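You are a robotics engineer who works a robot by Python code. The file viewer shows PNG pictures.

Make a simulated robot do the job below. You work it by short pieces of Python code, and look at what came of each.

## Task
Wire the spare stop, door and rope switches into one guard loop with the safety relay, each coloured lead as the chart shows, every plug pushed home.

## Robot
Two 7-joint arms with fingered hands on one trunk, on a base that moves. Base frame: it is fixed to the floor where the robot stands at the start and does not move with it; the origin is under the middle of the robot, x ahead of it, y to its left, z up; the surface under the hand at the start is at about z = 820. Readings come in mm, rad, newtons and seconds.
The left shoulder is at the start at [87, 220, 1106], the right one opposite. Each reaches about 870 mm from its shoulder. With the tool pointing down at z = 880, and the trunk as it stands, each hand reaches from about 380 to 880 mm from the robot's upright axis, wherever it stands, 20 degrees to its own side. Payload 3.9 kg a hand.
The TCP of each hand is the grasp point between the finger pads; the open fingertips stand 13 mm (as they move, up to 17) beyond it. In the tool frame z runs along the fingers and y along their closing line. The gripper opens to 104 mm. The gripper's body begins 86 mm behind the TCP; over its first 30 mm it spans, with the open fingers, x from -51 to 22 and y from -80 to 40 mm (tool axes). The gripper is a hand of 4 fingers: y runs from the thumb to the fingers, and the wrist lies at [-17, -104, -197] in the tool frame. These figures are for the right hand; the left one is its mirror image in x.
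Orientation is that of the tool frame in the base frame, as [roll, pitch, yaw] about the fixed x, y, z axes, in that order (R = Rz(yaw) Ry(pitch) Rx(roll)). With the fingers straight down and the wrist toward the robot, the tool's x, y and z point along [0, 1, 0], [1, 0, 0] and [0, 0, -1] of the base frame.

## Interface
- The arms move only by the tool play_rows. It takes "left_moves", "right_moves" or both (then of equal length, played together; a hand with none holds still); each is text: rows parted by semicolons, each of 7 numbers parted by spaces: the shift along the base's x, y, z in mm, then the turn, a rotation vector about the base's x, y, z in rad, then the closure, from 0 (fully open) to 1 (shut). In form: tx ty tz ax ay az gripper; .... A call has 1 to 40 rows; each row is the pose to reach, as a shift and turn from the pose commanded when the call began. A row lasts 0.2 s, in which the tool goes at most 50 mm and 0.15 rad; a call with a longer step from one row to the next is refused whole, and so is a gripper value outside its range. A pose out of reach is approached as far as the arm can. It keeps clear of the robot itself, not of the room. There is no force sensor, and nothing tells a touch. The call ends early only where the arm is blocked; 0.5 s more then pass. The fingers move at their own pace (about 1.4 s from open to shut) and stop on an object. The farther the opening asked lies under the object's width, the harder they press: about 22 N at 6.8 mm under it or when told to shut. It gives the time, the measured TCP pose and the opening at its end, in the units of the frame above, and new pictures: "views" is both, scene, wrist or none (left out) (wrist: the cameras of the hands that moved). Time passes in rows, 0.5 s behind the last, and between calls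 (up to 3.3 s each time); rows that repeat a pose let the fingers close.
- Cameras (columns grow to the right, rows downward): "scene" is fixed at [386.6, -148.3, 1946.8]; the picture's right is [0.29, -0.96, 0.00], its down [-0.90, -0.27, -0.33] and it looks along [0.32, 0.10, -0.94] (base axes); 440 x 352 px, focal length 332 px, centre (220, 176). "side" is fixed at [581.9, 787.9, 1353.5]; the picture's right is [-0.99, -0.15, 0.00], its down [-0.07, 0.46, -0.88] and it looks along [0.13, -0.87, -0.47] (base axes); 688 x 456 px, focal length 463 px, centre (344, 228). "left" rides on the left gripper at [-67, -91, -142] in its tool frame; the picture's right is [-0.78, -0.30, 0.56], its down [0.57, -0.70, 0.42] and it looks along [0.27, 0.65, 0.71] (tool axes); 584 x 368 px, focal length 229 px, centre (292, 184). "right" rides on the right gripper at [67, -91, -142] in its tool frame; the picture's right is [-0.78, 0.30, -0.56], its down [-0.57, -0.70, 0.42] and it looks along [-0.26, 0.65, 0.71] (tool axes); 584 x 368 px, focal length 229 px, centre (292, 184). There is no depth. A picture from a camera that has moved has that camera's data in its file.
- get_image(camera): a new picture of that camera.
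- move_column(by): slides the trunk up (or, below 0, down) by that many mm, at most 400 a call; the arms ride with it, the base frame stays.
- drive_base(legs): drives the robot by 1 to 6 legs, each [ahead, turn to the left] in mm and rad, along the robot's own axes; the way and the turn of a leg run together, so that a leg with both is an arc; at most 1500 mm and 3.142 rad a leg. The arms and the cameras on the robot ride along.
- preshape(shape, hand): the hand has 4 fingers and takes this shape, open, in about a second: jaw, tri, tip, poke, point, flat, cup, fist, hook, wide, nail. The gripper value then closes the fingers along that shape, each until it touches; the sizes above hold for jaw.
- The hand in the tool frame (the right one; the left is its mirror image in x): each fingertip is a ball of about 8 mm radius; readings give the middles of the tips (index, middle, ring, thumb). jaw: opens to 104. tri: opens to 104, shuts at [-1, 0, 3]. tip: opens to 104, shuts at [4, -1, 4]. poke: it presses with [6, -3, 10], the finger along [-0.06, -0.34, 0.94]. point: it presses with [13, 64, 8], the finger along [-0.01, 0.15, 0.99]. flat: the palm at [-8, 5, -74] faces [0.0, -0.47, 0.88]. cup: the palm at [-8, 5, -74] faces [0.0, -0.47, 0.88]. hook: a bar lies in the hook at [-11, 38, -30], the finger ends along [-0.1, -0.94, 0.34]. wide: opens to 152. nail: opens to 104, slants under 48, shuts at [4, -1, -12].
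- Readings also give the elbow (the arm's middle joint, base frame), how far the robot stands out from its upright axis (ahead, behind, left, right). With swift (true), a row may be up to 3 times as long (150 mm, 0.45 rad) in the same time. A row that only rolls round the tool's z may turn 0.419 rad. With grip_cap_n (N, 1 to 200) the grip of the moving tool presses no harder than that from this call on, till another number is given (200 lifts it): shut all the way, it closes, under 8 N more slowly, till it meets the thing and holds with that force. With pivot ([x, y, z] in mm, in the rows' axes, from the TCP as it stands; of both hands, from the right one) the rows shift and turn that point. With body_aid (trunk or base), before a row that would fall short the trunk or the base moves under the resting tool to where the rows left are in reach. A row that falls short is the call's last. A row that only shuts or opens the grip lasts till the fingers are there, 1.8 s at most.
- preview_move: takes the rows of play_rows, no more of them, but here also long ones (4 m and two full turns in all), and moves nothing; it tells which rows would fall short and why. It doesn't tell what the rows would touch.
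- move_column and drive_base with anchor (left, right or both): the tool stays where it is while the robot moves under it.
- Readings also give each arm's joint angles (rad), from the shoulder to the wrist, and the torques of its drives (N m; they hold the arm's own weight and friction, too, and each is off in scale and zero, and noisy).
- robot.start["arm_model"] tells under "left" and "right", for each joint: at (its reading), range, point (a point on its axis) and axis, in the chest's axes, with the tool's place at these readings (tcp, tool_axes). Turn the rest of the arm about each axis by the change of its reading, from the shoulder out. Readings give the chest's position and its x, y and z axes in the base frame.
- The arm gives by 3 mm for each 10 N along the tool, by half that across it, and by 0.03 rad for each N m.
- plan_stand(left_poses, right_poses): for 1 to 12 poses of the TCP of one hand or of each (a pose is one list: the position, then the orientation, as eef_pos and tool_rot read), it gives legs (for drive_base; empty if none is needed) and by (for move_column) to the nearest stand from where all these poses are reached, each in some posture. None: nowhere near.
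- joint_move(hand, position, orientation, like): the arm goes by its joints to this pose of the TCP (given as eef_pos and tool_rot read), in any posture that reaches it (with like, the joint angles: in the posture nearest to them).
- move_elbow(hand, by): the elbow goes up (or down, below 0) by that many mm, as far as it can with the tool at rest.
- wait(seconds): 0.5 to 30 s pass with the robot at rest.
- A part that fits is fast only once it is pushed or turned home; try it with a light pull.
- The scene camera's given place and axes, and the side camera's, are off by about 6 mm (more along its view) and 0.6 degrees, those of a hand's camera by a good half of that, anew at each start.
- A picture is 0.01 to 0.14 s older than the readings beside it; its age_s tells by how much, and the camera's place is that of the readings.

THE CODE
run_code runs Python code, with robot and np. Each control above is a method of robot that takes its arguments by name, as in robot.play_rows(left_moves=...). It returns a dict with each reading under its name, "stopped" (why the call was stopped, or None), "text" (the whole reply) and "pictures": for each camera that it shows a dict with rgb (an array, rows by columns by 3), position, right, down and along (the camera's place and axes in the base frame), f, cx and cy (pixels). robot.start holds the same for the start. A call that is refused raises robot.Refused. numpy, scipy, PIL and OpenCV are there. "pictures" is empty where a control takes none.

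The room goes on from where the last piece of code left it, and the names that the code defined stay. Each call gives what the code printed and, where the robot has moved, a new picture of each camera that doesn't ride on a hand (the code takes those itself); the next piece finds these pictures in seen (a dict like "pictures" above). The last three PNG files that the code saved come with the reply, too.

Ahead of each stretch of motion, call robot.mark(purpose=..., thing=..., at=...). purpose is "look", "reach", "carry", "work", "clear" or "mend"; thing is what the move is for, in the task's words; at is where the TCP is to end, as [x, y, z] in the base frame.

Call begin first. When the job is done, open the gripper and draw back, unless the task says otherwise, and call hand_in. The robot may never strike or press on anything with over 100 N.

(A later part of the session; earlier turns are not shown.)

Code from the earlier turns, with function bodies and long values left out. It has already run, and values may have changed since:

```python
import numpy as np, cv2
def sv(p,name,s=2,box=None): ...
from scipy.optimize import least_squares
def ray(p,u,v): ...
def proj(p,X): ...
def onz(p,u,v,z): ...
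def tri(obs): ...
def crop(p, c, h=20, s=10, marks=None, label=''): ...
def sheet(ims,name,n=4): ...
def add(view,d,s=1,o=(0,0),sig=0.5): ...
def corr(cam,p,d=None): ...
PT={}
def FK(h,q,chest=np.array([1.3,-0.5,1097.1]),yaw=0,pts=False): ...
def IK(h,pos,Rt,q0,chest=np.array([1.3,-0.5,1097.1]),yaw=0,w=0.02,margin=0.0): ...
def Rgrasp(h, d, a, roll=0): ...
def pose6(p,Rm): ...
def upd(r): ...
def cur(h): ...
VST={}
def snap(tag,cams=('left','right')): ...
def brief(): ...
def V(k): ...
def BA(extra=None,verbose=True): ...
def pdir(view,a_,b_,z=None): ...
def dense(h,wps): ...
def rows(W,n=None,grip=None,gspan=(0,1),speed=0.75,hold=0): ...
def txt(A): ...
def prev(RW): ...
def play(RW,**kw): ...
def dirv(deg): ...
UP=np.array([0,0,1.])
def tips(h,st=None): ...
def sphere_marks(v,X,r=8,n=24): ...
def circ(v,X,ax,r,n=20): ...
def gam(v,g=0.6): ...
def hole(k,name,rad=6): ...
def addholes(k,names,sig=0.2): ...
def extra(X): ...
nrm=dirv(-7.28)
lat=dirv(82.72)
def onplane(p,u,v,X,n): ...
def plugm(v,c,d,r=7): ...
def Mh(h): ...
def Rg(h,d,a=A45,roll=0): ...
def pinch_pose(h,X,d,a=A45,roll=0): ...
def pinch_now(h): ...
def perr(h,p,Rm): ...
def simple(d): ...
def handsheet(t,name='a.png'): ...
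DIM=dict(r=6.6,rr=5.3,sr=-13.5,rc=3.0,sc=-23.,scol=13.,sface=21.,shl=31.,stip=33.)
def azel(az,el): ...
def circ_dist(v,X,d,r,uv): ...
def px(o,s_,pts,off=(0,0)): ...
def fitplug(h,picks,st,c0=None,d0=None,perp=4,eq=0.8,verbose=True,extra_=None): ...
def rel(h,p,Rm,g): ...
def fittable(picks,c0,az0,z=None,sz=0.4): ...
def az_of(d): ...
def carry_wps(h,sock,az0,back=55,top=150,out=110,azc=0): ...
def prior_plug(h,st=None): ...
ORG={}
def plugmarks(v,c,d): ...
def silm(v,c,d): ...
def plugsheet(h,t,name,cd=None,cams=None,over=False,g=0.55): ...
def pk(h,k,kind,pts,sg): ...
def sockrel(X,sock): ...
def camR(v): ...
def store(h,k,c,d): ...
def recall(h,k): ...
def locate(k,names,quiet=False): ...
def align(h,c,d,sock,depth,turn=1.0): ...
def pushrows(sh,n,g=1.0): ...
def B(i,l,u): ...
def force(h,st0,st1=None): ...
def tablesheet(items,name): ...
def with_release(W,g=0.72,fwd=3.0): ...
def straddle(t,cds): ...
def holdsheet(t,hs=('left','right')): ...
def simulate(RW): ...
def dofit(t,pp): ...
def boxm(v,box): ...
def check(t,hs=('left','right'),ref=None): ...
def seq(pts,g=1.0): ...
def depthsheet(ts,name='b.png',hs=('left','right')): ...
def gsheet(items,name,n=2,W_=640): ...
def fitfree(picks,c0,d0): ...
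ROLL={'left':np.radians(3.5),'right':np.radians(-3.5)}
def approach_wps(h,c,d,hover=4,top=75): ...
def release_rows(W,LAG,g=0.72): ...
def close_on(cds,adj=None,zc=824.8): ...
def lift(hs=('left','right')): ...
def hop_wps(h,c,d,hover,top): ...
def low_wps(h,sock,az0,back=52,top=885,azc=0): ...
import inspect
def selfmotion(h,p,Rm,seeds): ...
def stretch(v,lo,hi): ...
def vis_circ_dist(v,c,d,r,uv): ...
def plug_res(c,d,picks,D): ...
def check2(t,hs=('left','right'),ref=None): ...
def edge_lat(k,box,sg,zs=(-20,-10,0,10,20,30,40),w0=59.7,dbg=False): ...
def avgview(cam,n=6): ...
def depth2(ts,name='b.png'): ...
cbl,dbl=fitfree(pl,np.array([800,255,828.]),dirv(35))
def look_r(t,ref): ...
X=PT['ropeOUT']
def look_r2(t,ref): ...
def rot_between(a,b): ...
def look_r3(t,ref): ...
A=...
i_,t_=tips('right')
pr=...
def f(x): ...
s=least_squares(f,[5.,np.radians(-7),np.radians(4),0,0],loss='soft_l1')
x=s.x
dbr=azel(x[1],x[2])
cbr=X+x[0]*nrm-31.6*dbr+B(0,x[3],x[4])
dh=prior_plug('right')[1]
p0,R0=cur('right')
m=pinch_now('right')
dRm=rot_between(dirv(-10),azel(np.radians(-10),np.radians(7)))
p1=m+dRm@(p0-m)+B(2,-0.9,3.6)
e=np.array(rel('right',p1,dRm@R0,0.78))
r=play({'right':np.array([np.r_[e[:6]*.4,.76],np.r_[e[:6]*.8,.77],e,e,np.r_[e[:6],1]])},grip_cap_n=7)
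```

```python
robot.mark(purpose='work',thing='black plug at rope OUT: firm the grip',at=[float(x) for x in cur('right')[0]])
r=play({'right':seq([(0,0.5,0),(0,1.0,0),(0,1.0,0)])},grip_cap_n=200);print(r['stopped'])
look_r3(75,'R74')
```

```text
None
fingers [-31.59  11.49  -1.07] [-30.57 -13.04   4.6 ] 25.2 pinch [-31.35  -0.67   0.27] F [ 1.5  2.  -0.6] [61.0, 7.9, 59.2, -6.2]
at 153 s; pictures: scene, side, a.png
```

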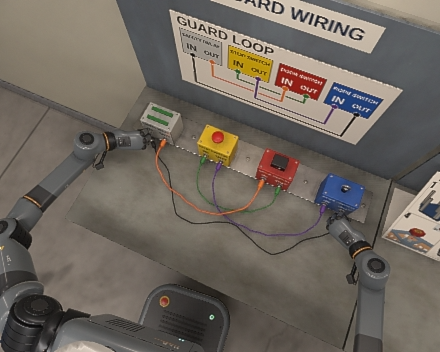

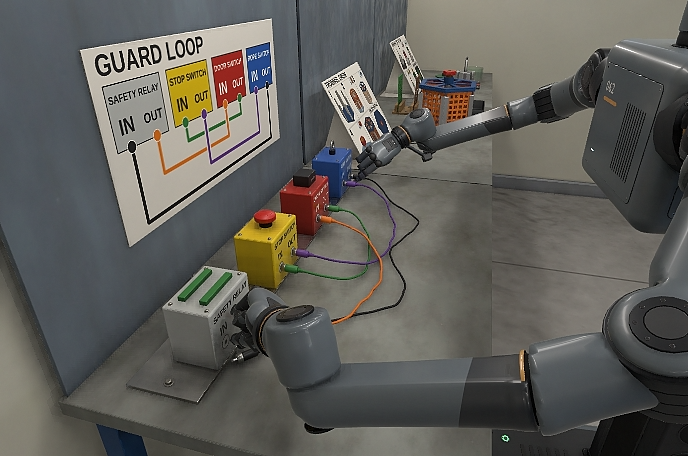

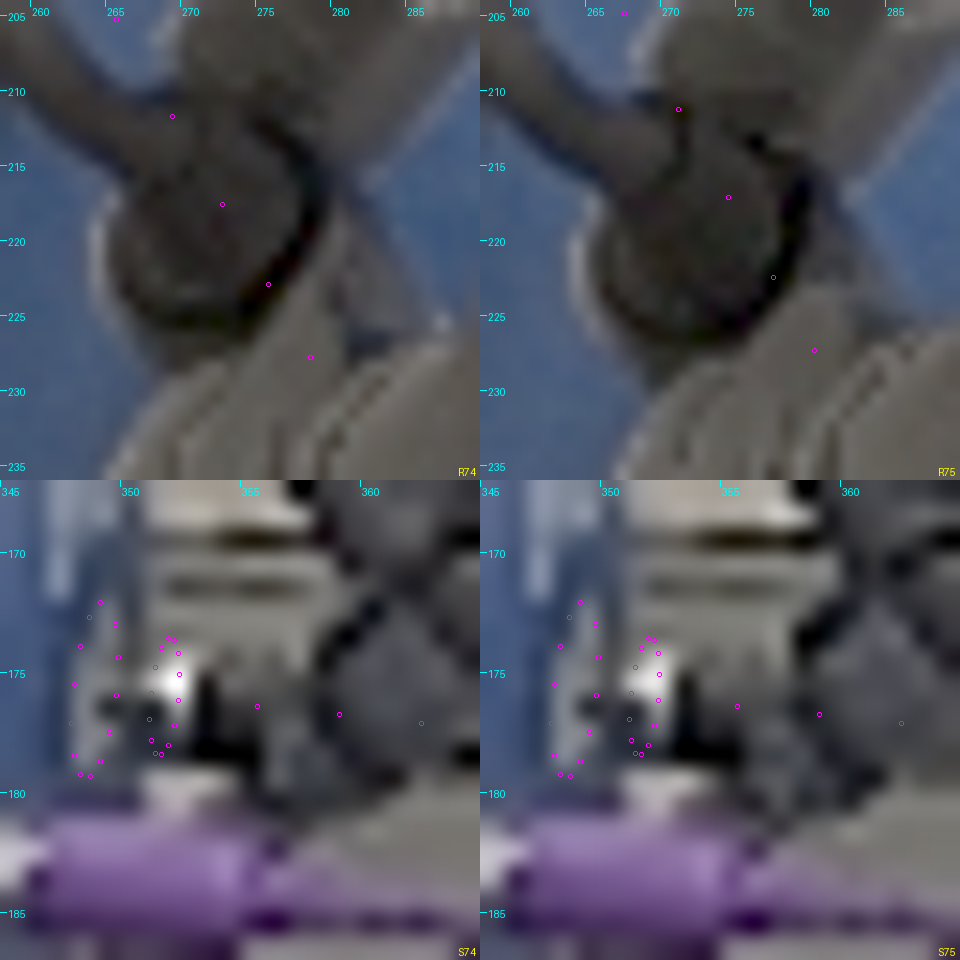

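```python
robot.mark(purpose='work',thing='black plug: push home in rope OUT',at=[float(x) for x in cur('right')[0]+5*nrm])
r=play({'right':seq([(2,0.2,0.2),(4.5,0.4,0.2),(7,0.5,0),(9,0.5,-0.2),(10,0.5,-0.3)])});print(r['stopped'])
look_r3(76,'R74')
```

```text
None
fingers [-27.64  12.3    0.03] [-26.38 -12.78   2.74] 25.3 pinch [-27.37   0.14   1.37] F [15.8  2.3 -2.2] [59.9, 8.4, 58.0, -6.3]
at 154 s; pictures: scene, side, a.png
```

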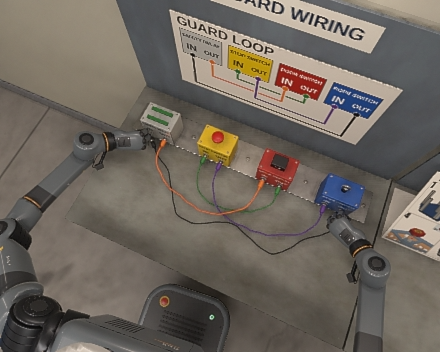

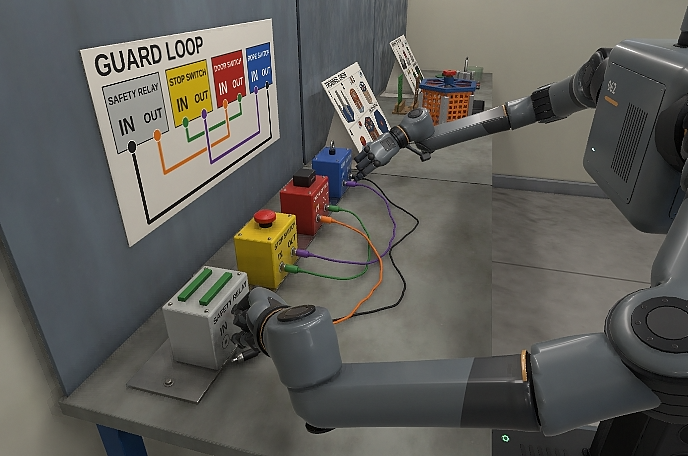

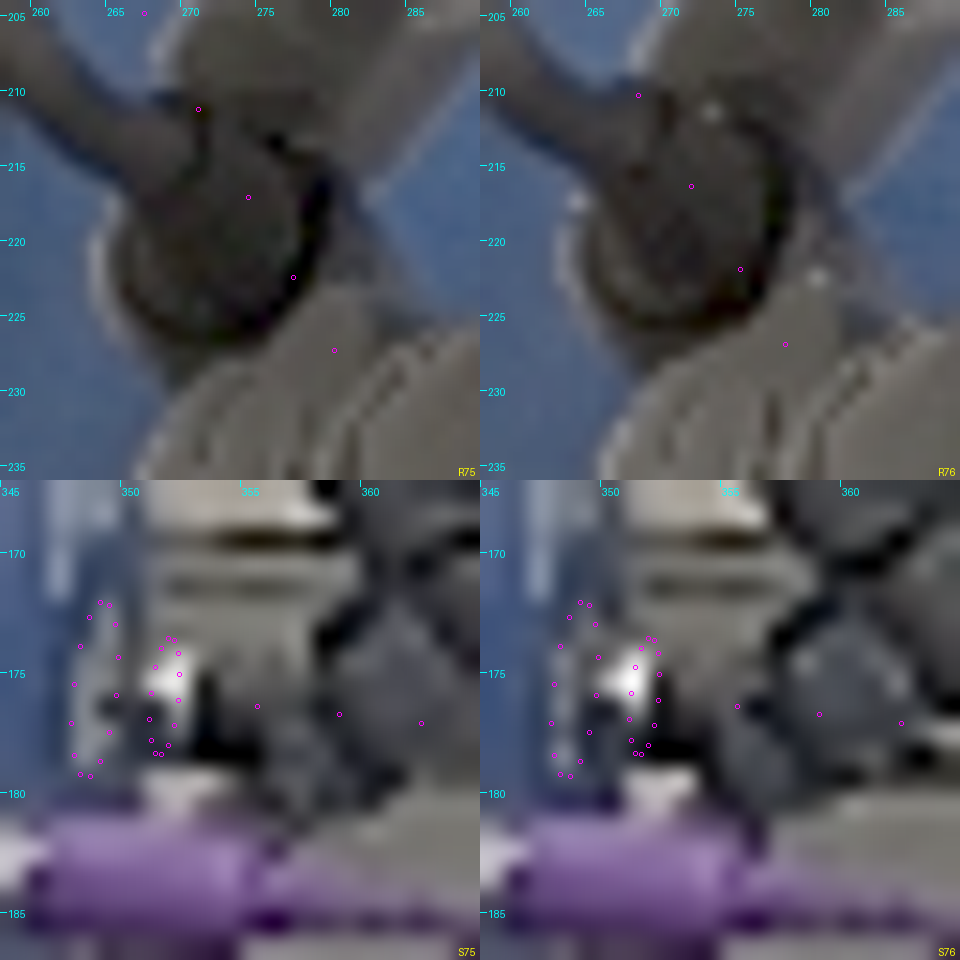

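```python
robot.mark(purpose='work',thing='black plug: push home in rope OUT',at=[float(x) for x in cur('right')[0]+2.5*nrm])
r=play({'right':seq([(1.2,0,-0.3),(2.3,0,-0.5),(3,0,-0.6)])});print(r['stopped'])
look_r3(77,'R74')
```

```text
None
fingers [-27.65  13.3   -0.58] [-26.41 -11.78   2.16] 25.3 pinch [-27.39   1.14   0.77] F [23.7  3.4 -4.1] [59.7, 8.2, 57.8, -6.2]
at 155 s; pictures: scene, side, a.png
```

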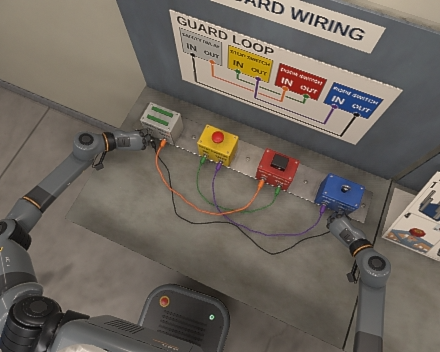

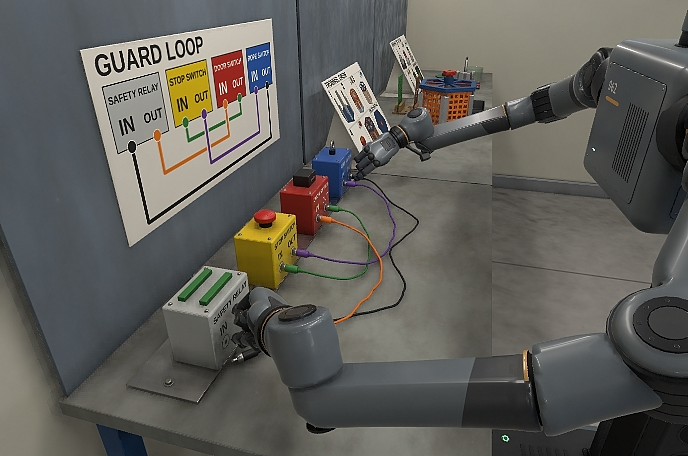

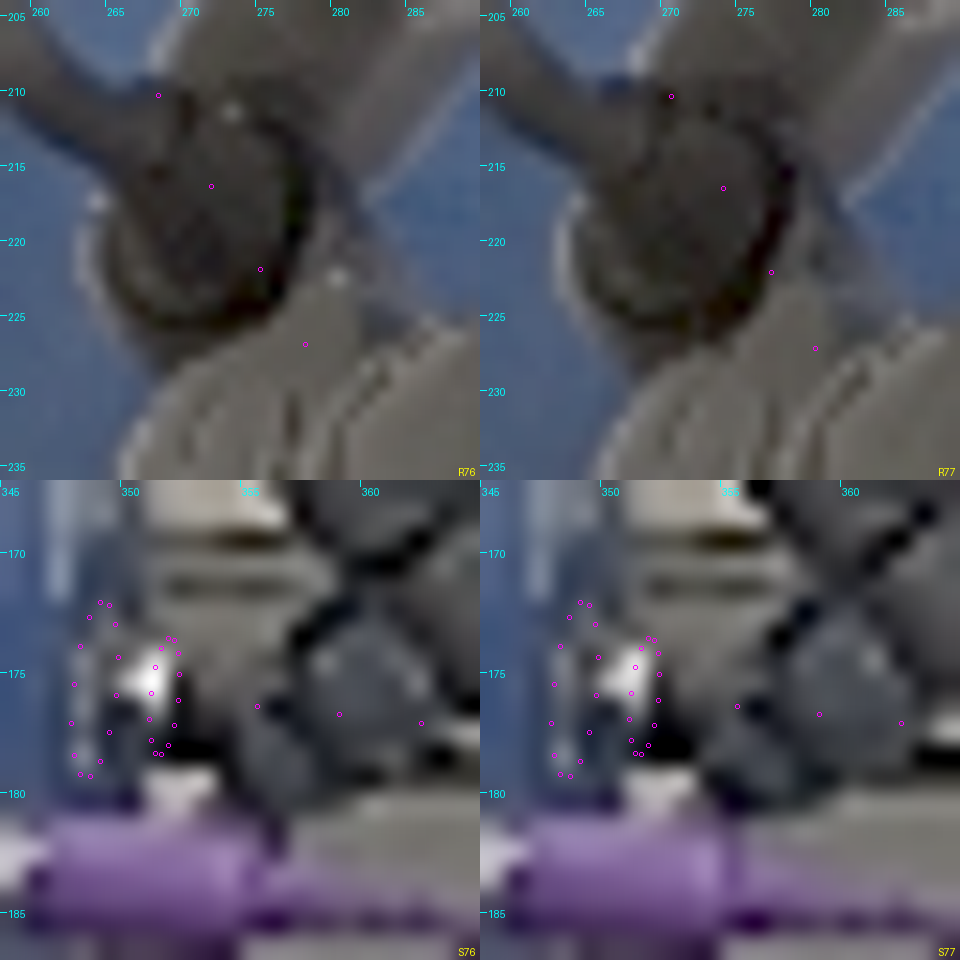

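```python
A_=avgview('side',6);v=dict(V('S77'));v['rgb']=A_.round().astype(np.uint8)
ims=[]
for n in('ropeOUT','ropeIN','doorOUT','doorIN'):
    X=PT[n];ims.append(crop(gam(v,.7),proj(v,X-8*nrm),8,40,circ(v,X-8.6*nrm,nrm,7,14)+circ(v,X,nrm,10.5,14),n))
sheet(ims,'a.png',2)
np.set_printoptions(linewidth=200)
for n in('ropeOUT','ropeIN'):
    u=proj(v,PT[n]);print(n,u,proj(v,PT[n]-8.6*nrm));x0=int(u[0])-2;y0=int(u[1])-4
    print(np.arange(x0,x0+10));print(A_[y0:y0+9,x0:x0+10].mean(2).round().astype(int))
```

```text
ropeOUT [348.97 175.74] [351.87 176.04]
[346 347 348 349 350 351 352 353 354 355]
[[ 61  96  39  43  42  61  32  45  45  32]
 [ 59  51  43  64  32  70  79  82  81  83]
 [ 61  56  48  68  67  58  73  76  77  83]
 [ 58  50  91  33  84 200  58  61  79  60]
 [ 64  44  81  51 155 184  23  63  59  63]
 [ 58  42  59  30  21  94   9  28  35  43]
 [ 55  41  60  21  31  28   1   5  25  53]
 [ 56  42  96  25  38  16   0   0  40  42]
 [ 57  41  51  44  38 130 140 150  13  10]]
ropeIN [343.22 183.37] [346.23 183.69]
[341 342 343 344 345 346 347 348 349 350]
[[ 62  62  67  55  58  57  41  51  44  38]
 [ 64  50 144  56  55  64  49  36  36  25]
 [ 63  83  80  63 106  68 101 114 112 110]
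 [ 65 105  21  79 174 153  96 112 117 113]
 [ 61  96  20  77 145  38  68  80  85  90]
 [ 52 104  13  32  54  41  59  64  69  71]
 [ 55 119  16  34  44  23  33  37  41  43]
 [ 58  73  82  53  57  54  50  64  35  45]
 [ 71  64  59  61  63  51  69  79  55  90]]
at 155 s; pictures: a.png
```

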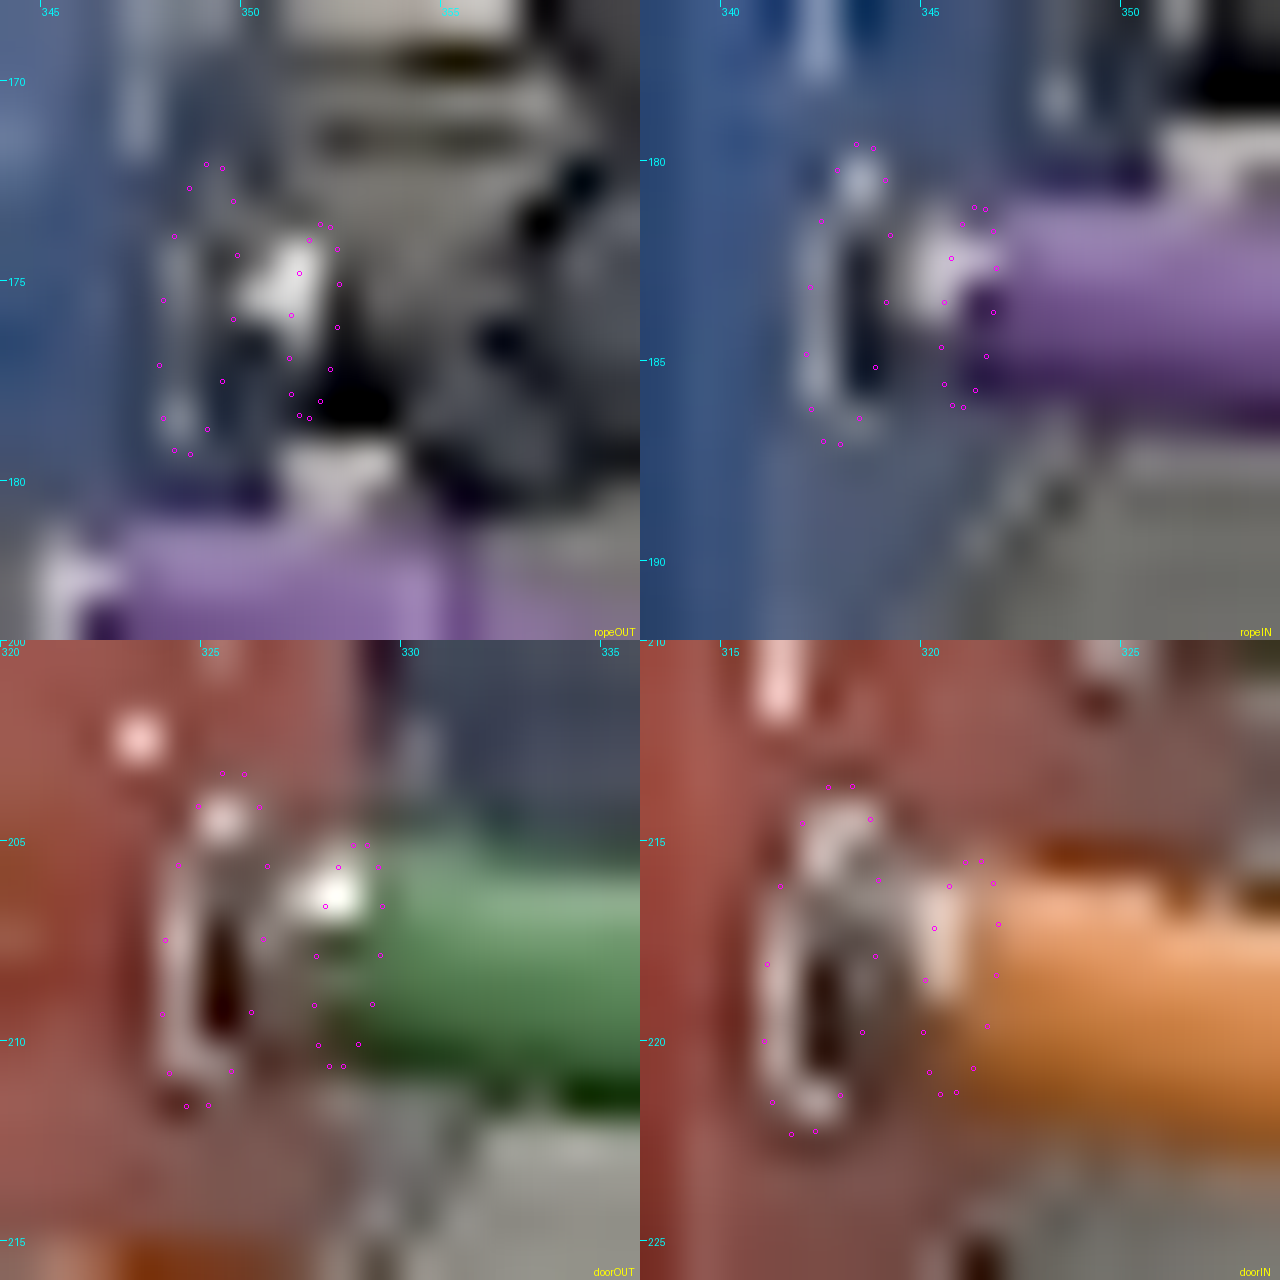

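```python
robot.mark(purpose='work',thing='black plug in rope OUT: light test pull',at=[float(x) for x in cur('right')[0]-1.5*nrm])
r=play({'right':seq([(-3,0,0),(-7,-0.3,0),(-10.5,-0.5,0),(-12,-0.5,0)])});print(r['stopped'])
look_r3(78,'R74')
```

```text
None
fingers [-28.46  10.63   0.03] [-24.9  -11.56   7.23] 23.6 pinch [-28.03   0.96   1.07] F [-5.4  1.7 -0.5] [61.8, 8.8, 59.9, -7.0]
at 156 s; pictures: scene, side, a.png
```

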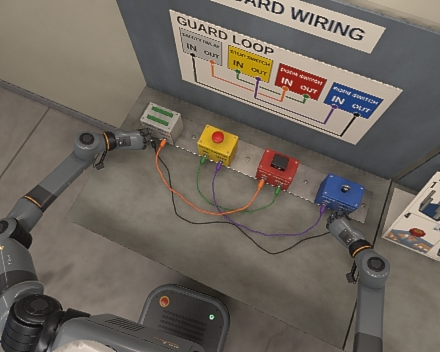

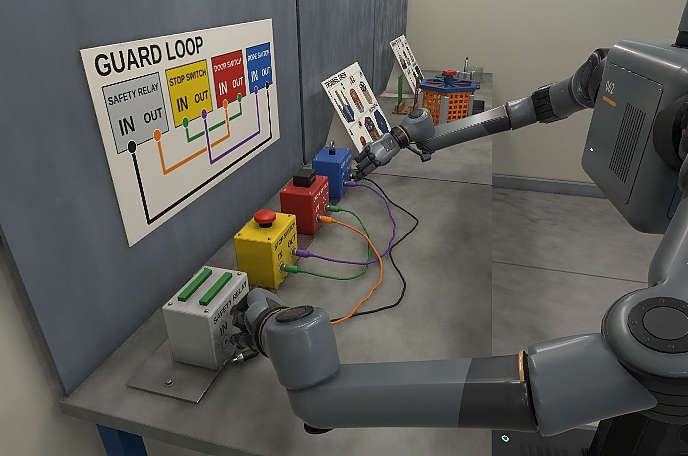

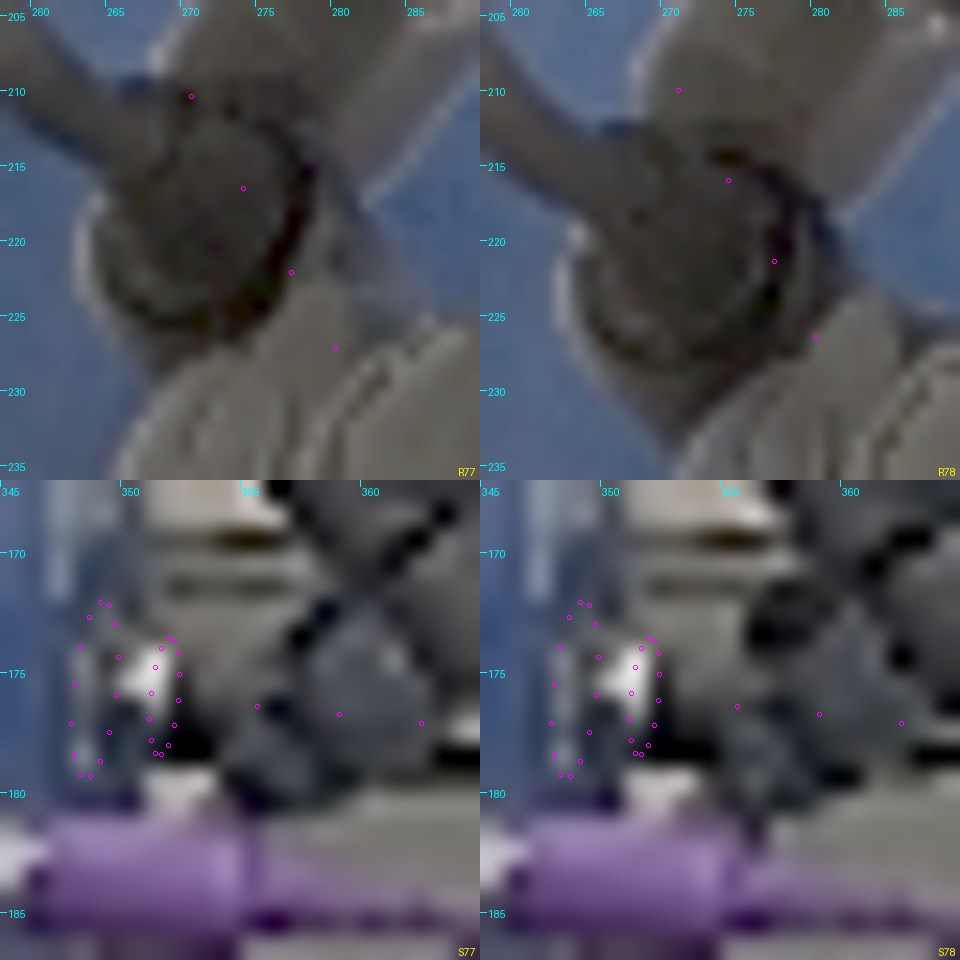

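```python
snap(79,('left','side','scene'))
v=V('L79');im=crop(gam(v,.7),(330,190),106,6,None,'L79')
sheet([im],'a.png',1);ORG[('l','L79')]=((330-106,190-106),6,(0,0))
gsheet([('l2','L79',cbl,40,(cbl,dbl)),('l','S79',cbl,26,(cbl,dbl)),('l','C79',cbl-40*nrm,40,None)],'b.png')
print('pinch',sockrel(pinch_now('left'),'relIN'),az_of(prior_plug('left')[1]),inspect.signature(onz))
```

```text
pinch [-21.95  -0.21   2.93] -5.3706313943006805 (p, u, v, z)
at 156 s; pictures: a.png, b.png
```

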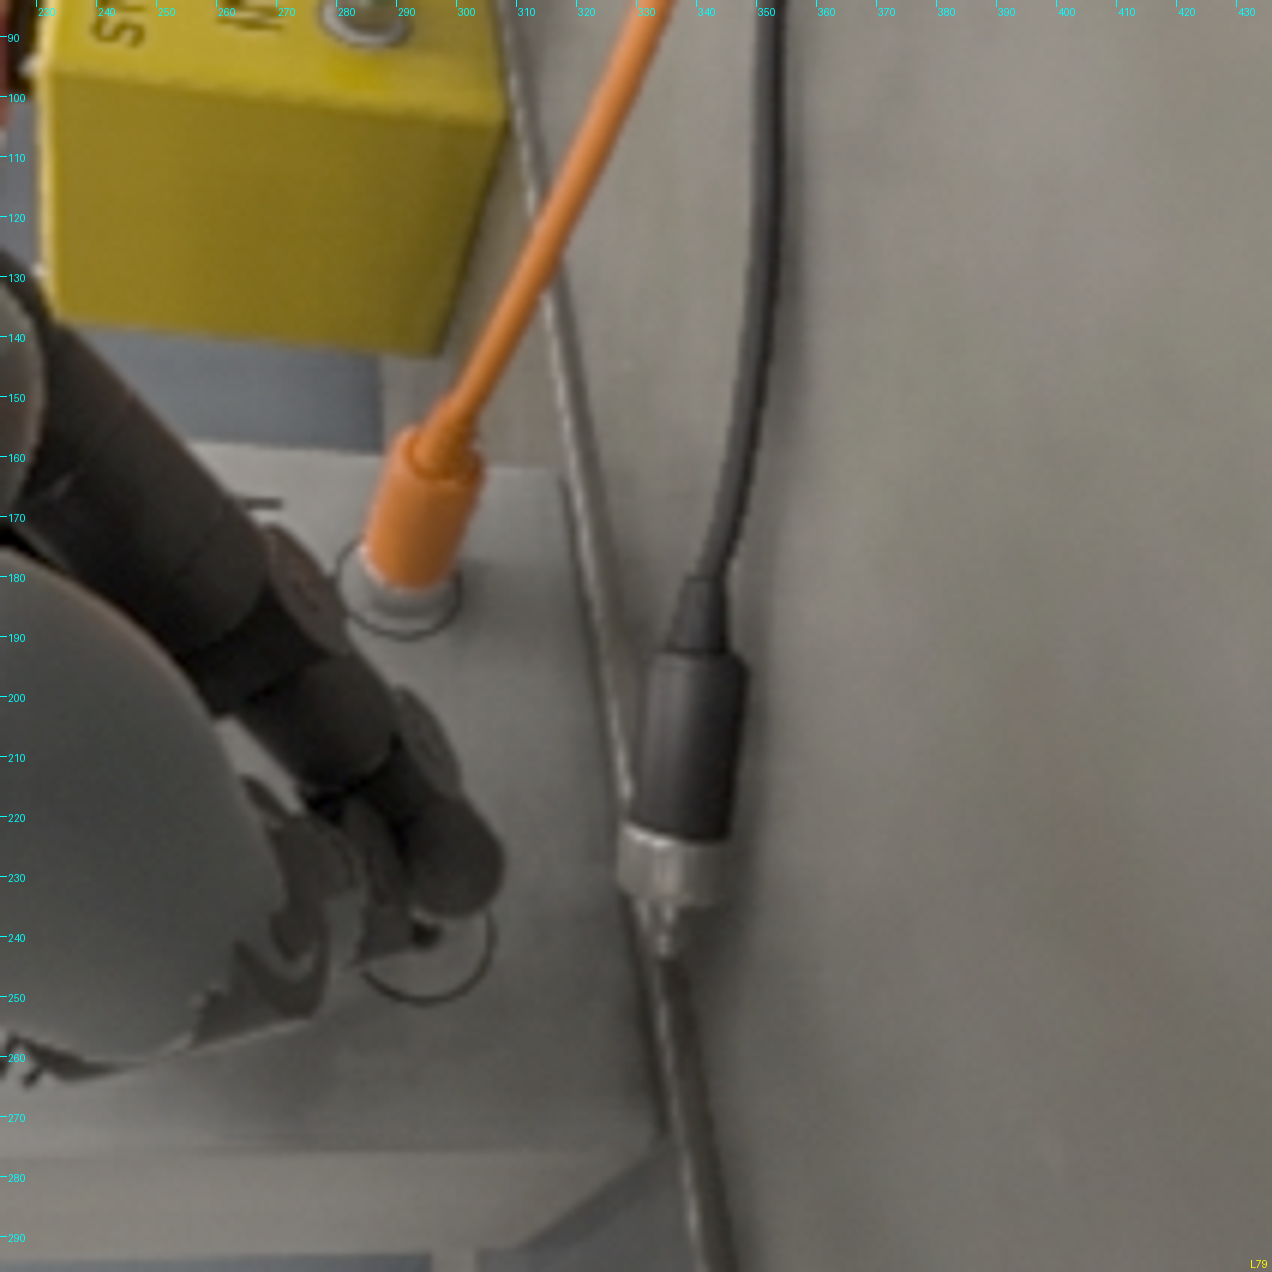

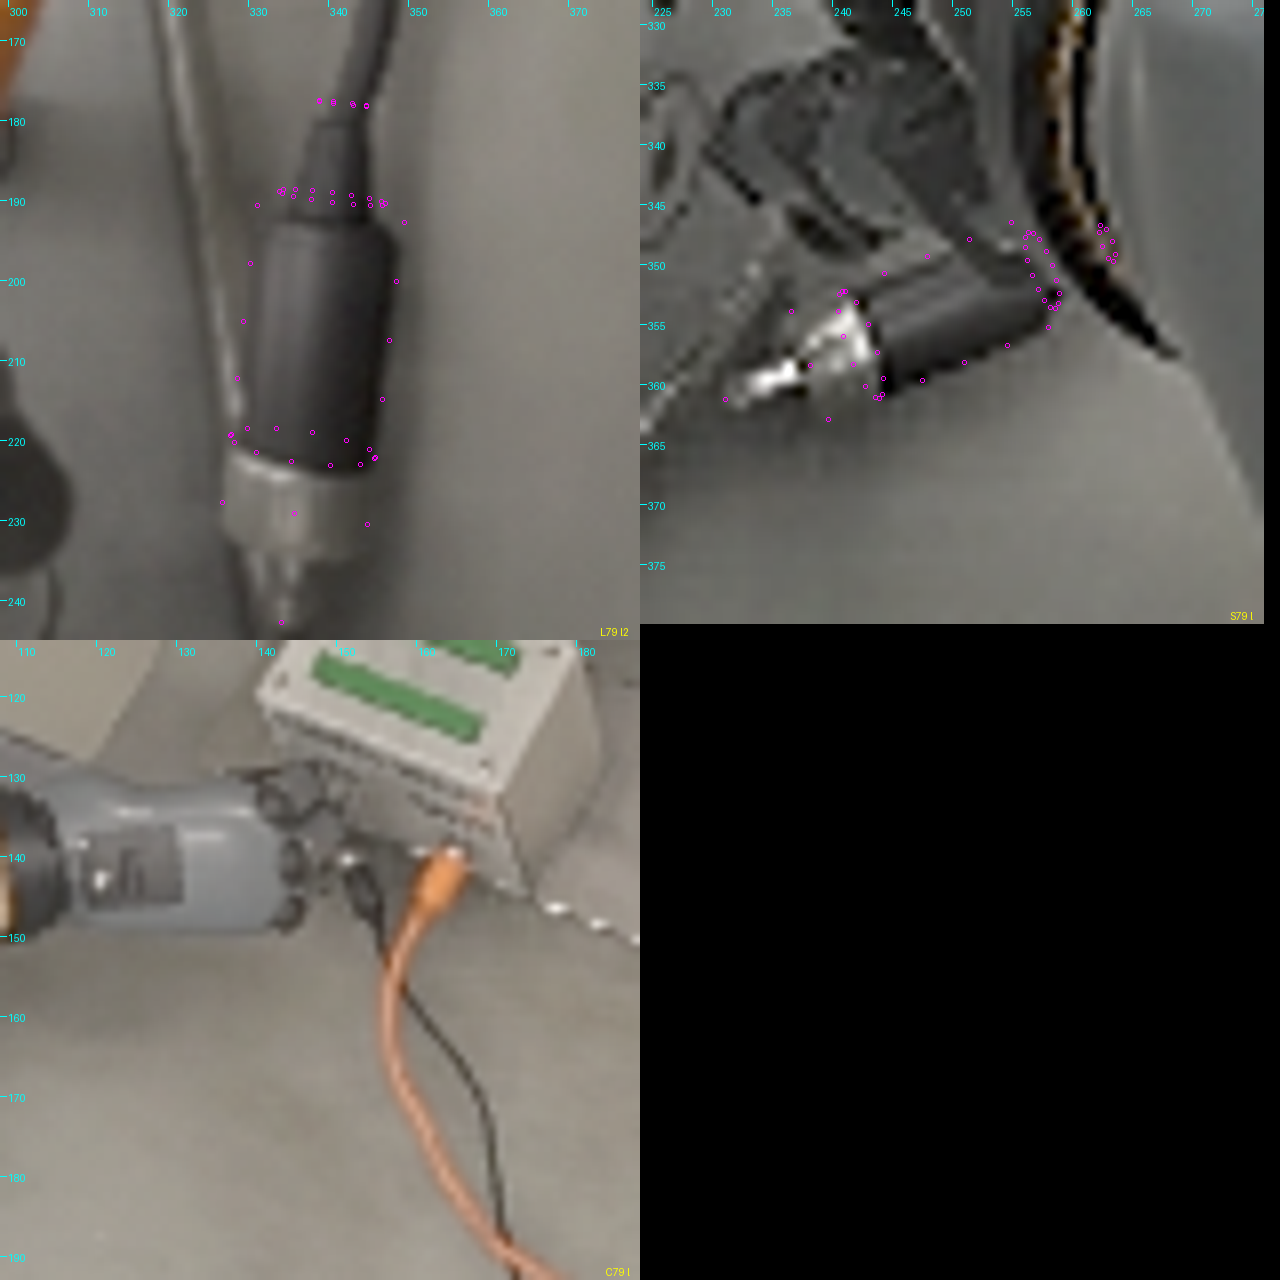

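```python
v=V('L79')
print('plate top edge',sockrel(onz(v,224+625/6,84+790/6,826),'relIN'),'bottom',sockrel(onz(v,224+735/6,84+1260/6,820),'relIN'),'top',sockrel(onz(v,224+703/6,84+1260/6,826),'relIN'))
Xl=PT['relIN']+B(-24.5,-9.0,0);Xl[2]=831.8
X0=pinch_now('left');Xm=Xl.copy();Xm[2]=848
Xr=pinch_now('right');p0,R0=cur('right')
W={'left':[pinch_pose('left',Xm,dirv(-4),roll=ROLL['left']),pinch_pose('left',Xl,dirv(-4),roll=ROLL['left'])],
   'right':[(p0-14*nrm+32*UP,R0),(p0-70*nrm+90*UP,R0),(p0-130*nrm+125*UP,R0)]}
R1={'left':np.array([[*B(-1,0,0),0,0,0,1],[*B(-1,0,0),0,0,0,.665]]),'right':np.array([[*B(2.5,0,0),0,0,0,1],[*B(2.5,0,0),0,0,0,.72]])}
robot.mark(purpose='clear',thing='black plug in rope OUT: let go',at=[float(x) for x in p0])
r=play(R1);print(r['stopped'])
R2=rows(W,n=9);prev(R2)
print(R2['left'][-1],R2['right'][-1])
i_,t_=tips('left');print(sockrel(i_,'relIN'),sockrel(t_,'relIN'),sockrel(pinch_now('left'),'relIN'))
snap(80,('left','side'));sheet([crop(gam(V('L80'),.7),(300,205),80,8,None,'L80')],'a.png',1)
```

```text
plate top edge [  2.91 -22.35 -33.39] bottom [  5.3   45.25 -39.39] top [  1.56  45.69 -33.39]
None
9 rows: every row is in reach
left fingertips at the last pose, as now bent (base frame): [[816.0, 237.0, 831.0], [793.0, 270.0, 876.0], [800.0, 277.0, 895.0], [818.0, 288.0, 831.0]]
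right fingertips at the last pose, as now bent (base frame): [[600.0, -404.0, 985.0], [570.0, -427.0, 1030.0], [574.0, -436.0, 1049.0], [591.0, -448.0, 984.0]]
[ -1.24  -9.64 -31.67   0.07   0.01   0.03   0.67] [-129.15   14.97  126.6    -0.     -0.     -0.      0.72]
[-23.3  -23.56   6.27] [-27.24  26.31   2.66] [-24.43   0.36   4.14]
at 158 s; pictures: scene, side, a.png
```

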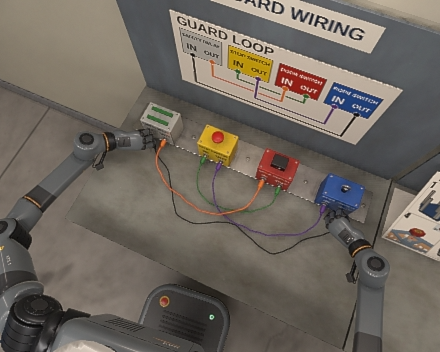

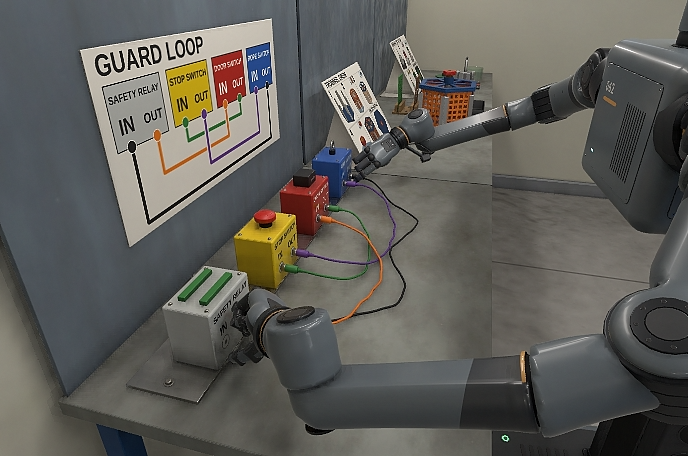

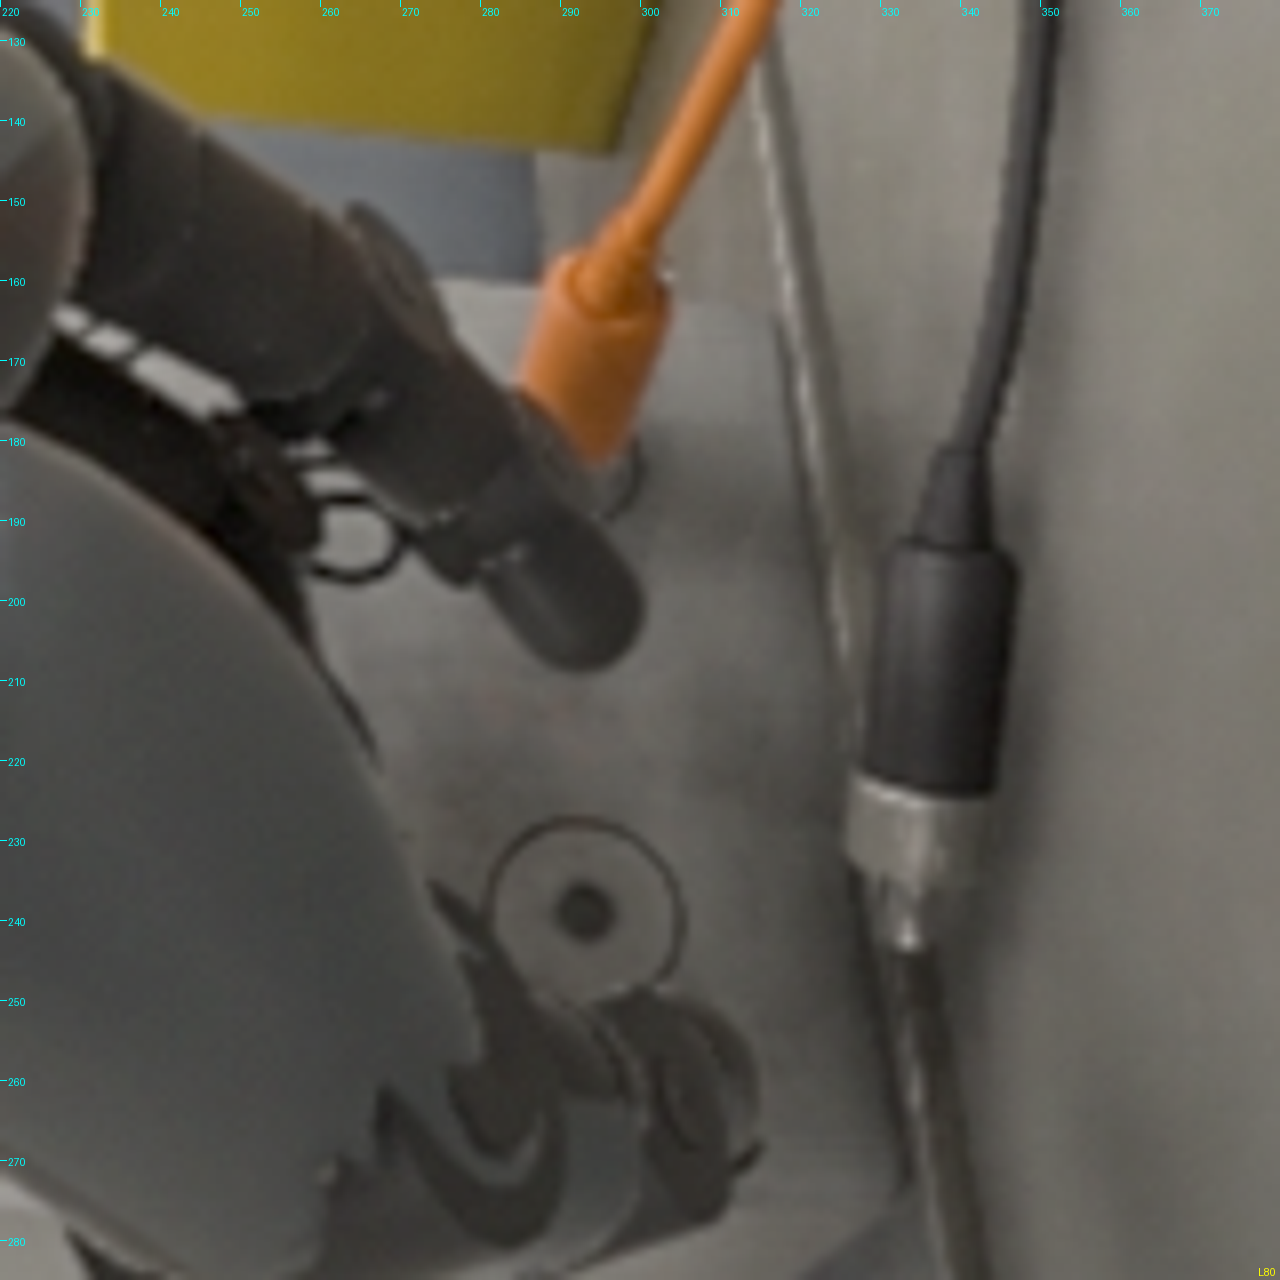

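```python
robot.mark(purpose='mend',thing='fallen black plug: straddle it',at=[float(x) for x in W['left'][-1][0]])
r=play(R2);print(r['stopped'],perr('left',*W['left'][-1]))
snap(81,('left','side','right'))
i_,t_=tips('left');print(sockrel(i_,'relIN'),sockrel(t_,'relIN'),sockrel(pinch_now('left'),'relIN'),force('left',VST['L80']))
gsheet([('l','L81',pinch_now('left'),64,(cbl,dbl)),('l','S81',cbl,40,None)],'a.png')
```

```text
None (array([-2.26, -1.76, -0.73]), array([-3.8,  2.7,  1.3]))
[-24.7  -35.02 -27.67] [-30.06  14.84 -28.17] [-26.53 -11.06 -28.32] [-0.7 -0.4 -1.9]
at 160 s; pictures: scene, side, a.png
```

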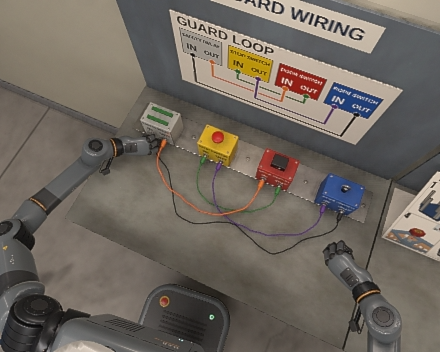

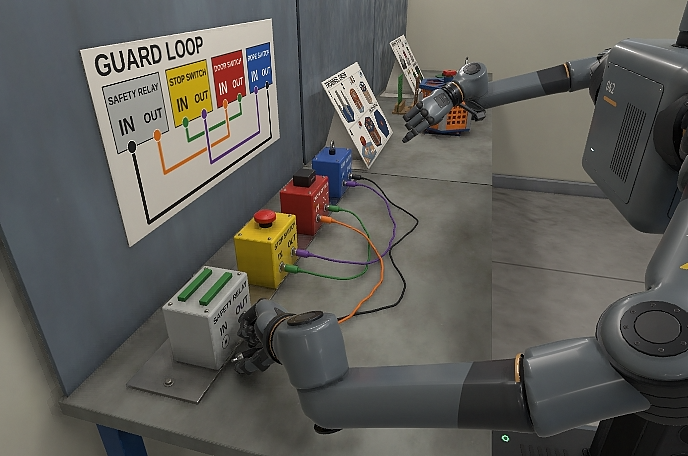

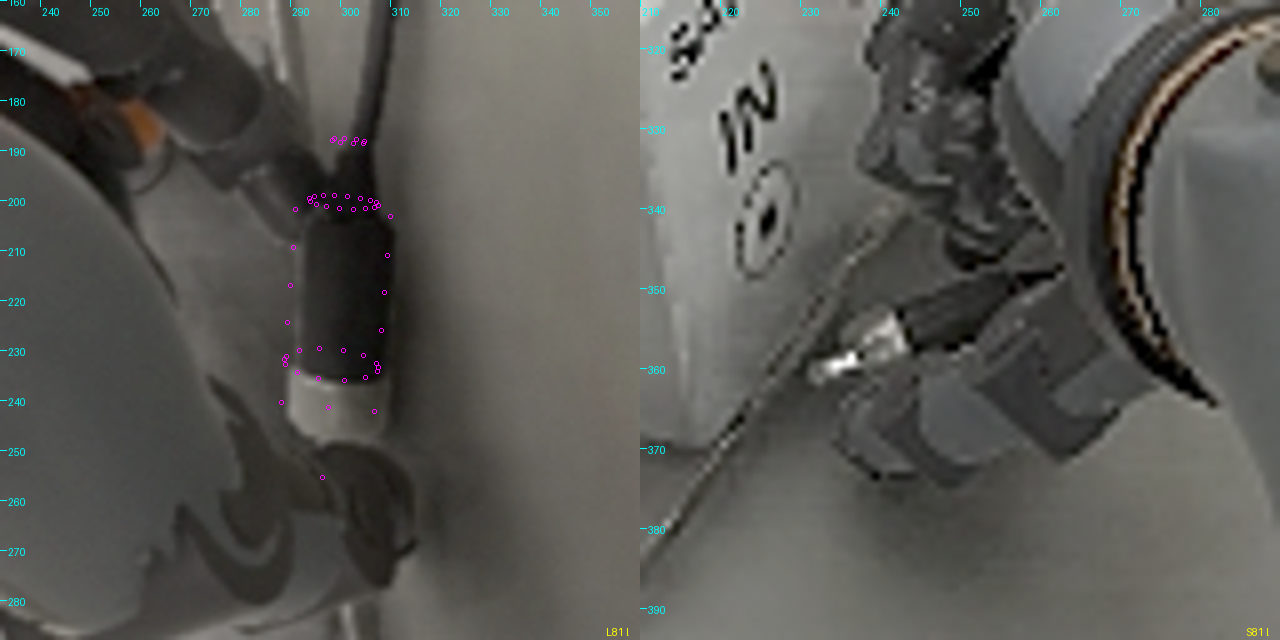

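```python
robot.mark(purpose='mend',thing='fallen black plug: sweep it straight',at=[float(x) for x in cur('left')[0]+B(-13,17,0)])
A=np.array([[*B(-1.5,2.5,0.3),0,0,0,.68],[*B(-5,7,0.3),0,0,0,.70],[*B(-9,12,0.3),0,0,0,.72],[*B(-12,15.5,0.3),0,0,0,.74],[*B(-13,17,0.3),0,0,0,.75]])
r=play({'left':A},grip_cap_n=6);print(r['stopped'])
snap(82,('left','side','scene'))
i_,t_=tips('left');print(sockrel(i_,'relIN'),sockrel(t_,'relIN'),sockrel(pinch_now('left'),'relIN'),force('left',VST['L80']))
gsheet([('l','L82',pinch_now('left'),32,None),('l','S82',pinch_now('left')+10*nrm,26,None)],'a.png')
```

```text
None
[-37.43  -8.23 -27.15] [-39.14  25.51 -25.12] [-36.85   7.5  -26.82] [-0.6  0.1 -1.4]
at 162 s; pictures: scene, side, a.png
```

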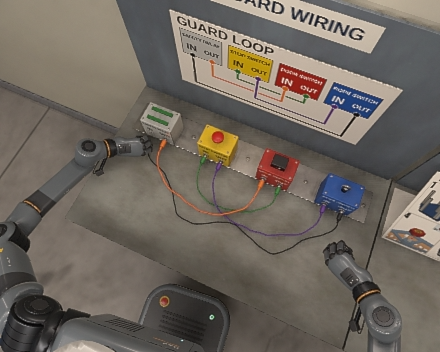

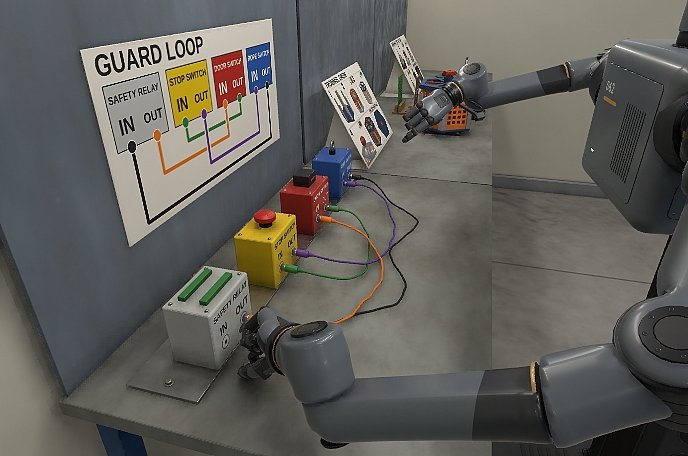

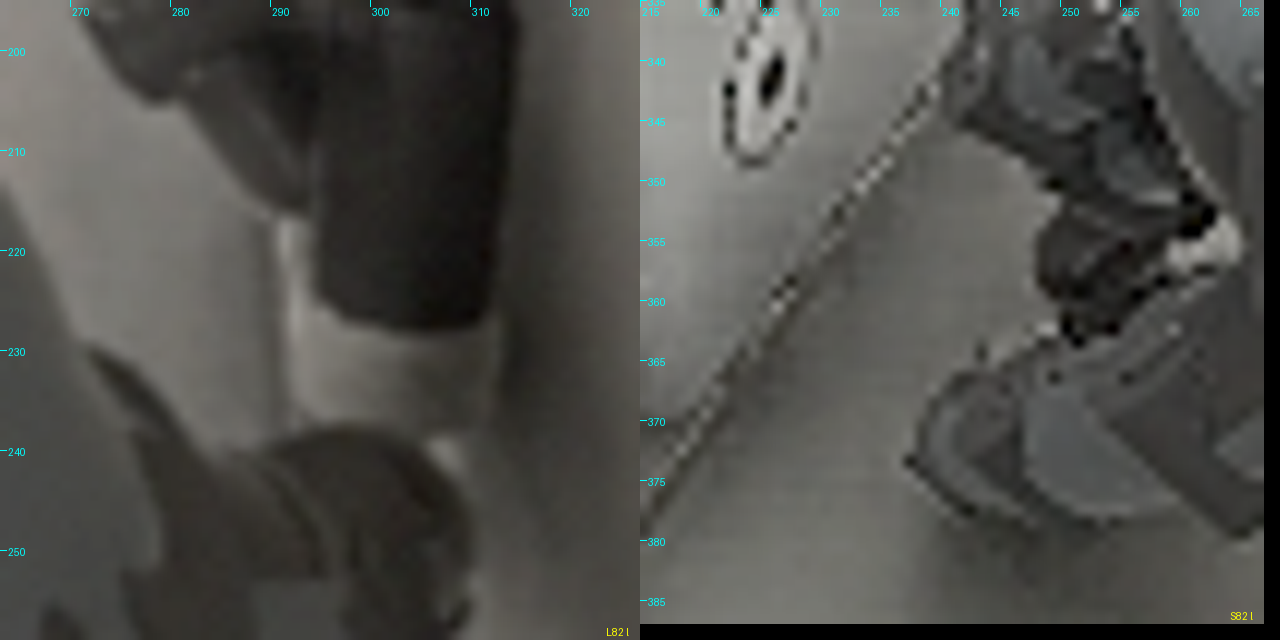

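```python
ims=[crop(gam(V('L82'),.6),(303,205),64,5,None,'L82'),crop(gam(V('C82'),.7),(152,150),20,16,None,'C82')]
ORG[('w','L82')]=((303-64,205-64),5,(0,0));ORG[('w','C82')]=((132,130),16,(640,0))
sheet(ims,'b.png',2)
```

```text
at 162 s; pictures: b.png
```

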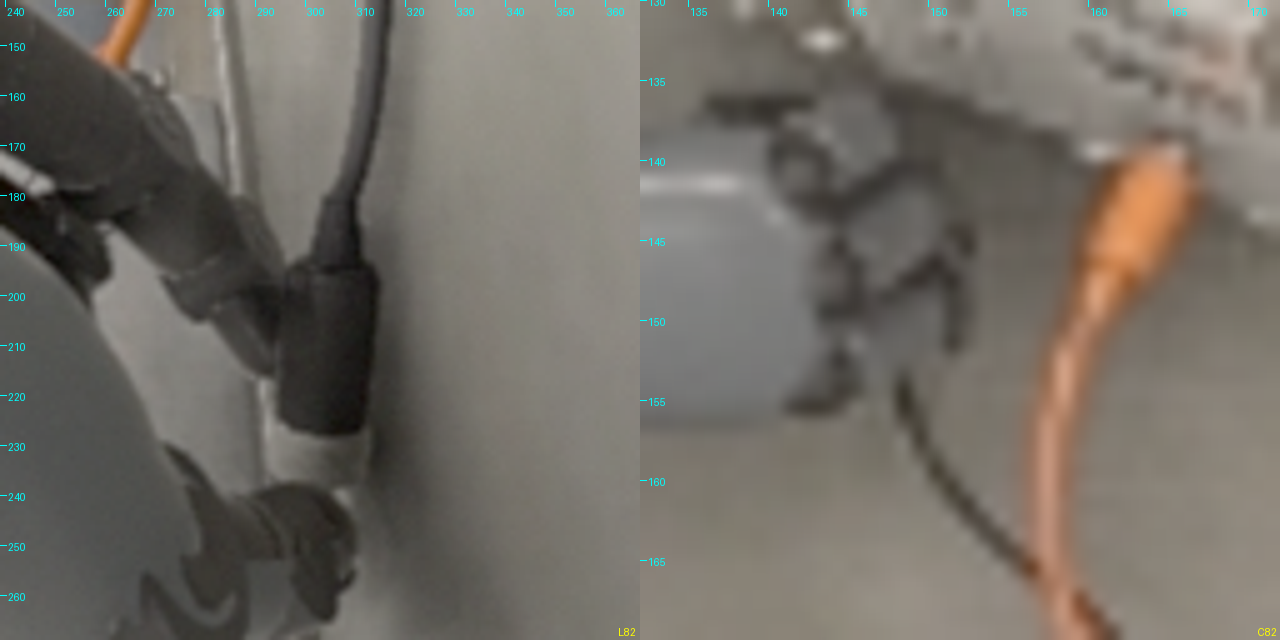

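```python
pl=[pk('w','L82','sil',[(379,290),(374,350),(369,420),(277,400),(277,420)],0.5),pk('w','L82','col',[(300,430),(330,436),(358,433)],0.6),
    pk('w','L82',-13,[(332,266)],0.8),pk('w','L82',-22.2,[(341,197)],0.8),pk('w','L82',20.5,[(318,484)],1.0)]
cbl,dbl=fittable(pl,PT['relIN']+B(-52,-3,-32),40,z=828.2,sz=0.6);print(sockrel(cbl,'relIN'))
gsheet([('l','L82',cbl,40,(cbl,dbl)),('l','S82',cbl,26,(cbl,dbl)),('l','C82',cbl,20,(cbl,dbl))],'a.png')
v=V('C82');print([sockrel(onz(v,u,w,z),'relIN').round() for u,w,z in((160.5,149,858),(158.5,154,853),(157.6,160,845),(158,166,835))])
print([sockrel(onz(v,u,w,824),'relIN').round() for u,w in((148.4,154),(150.5,159),(154,163.5),(157,166))])
```

```text
c [796.69 271.88 825.9 ] az 41.3 cost 8.9 [ 0.1 -0.3 -0.5 -0.2 -0.6 -1.2 -0.4 -0.4  0.1 -2.5 -1.3 -0.3  0.4 -3.3 -3.8]
[-47.52  -2.37 -33.49]
[array([-45., -61.,  -1.]), array([-63., -62.,  -6.]), array([-83., -67., -14.]), array([-100.,  -75.,  -24.])]
[array([-70., -17., -35.]), array([-84., -33., -35.]), array([-95., -53., -35.]), array([-99., -68., -35.])]
at 162 s; pictures: a.png
```

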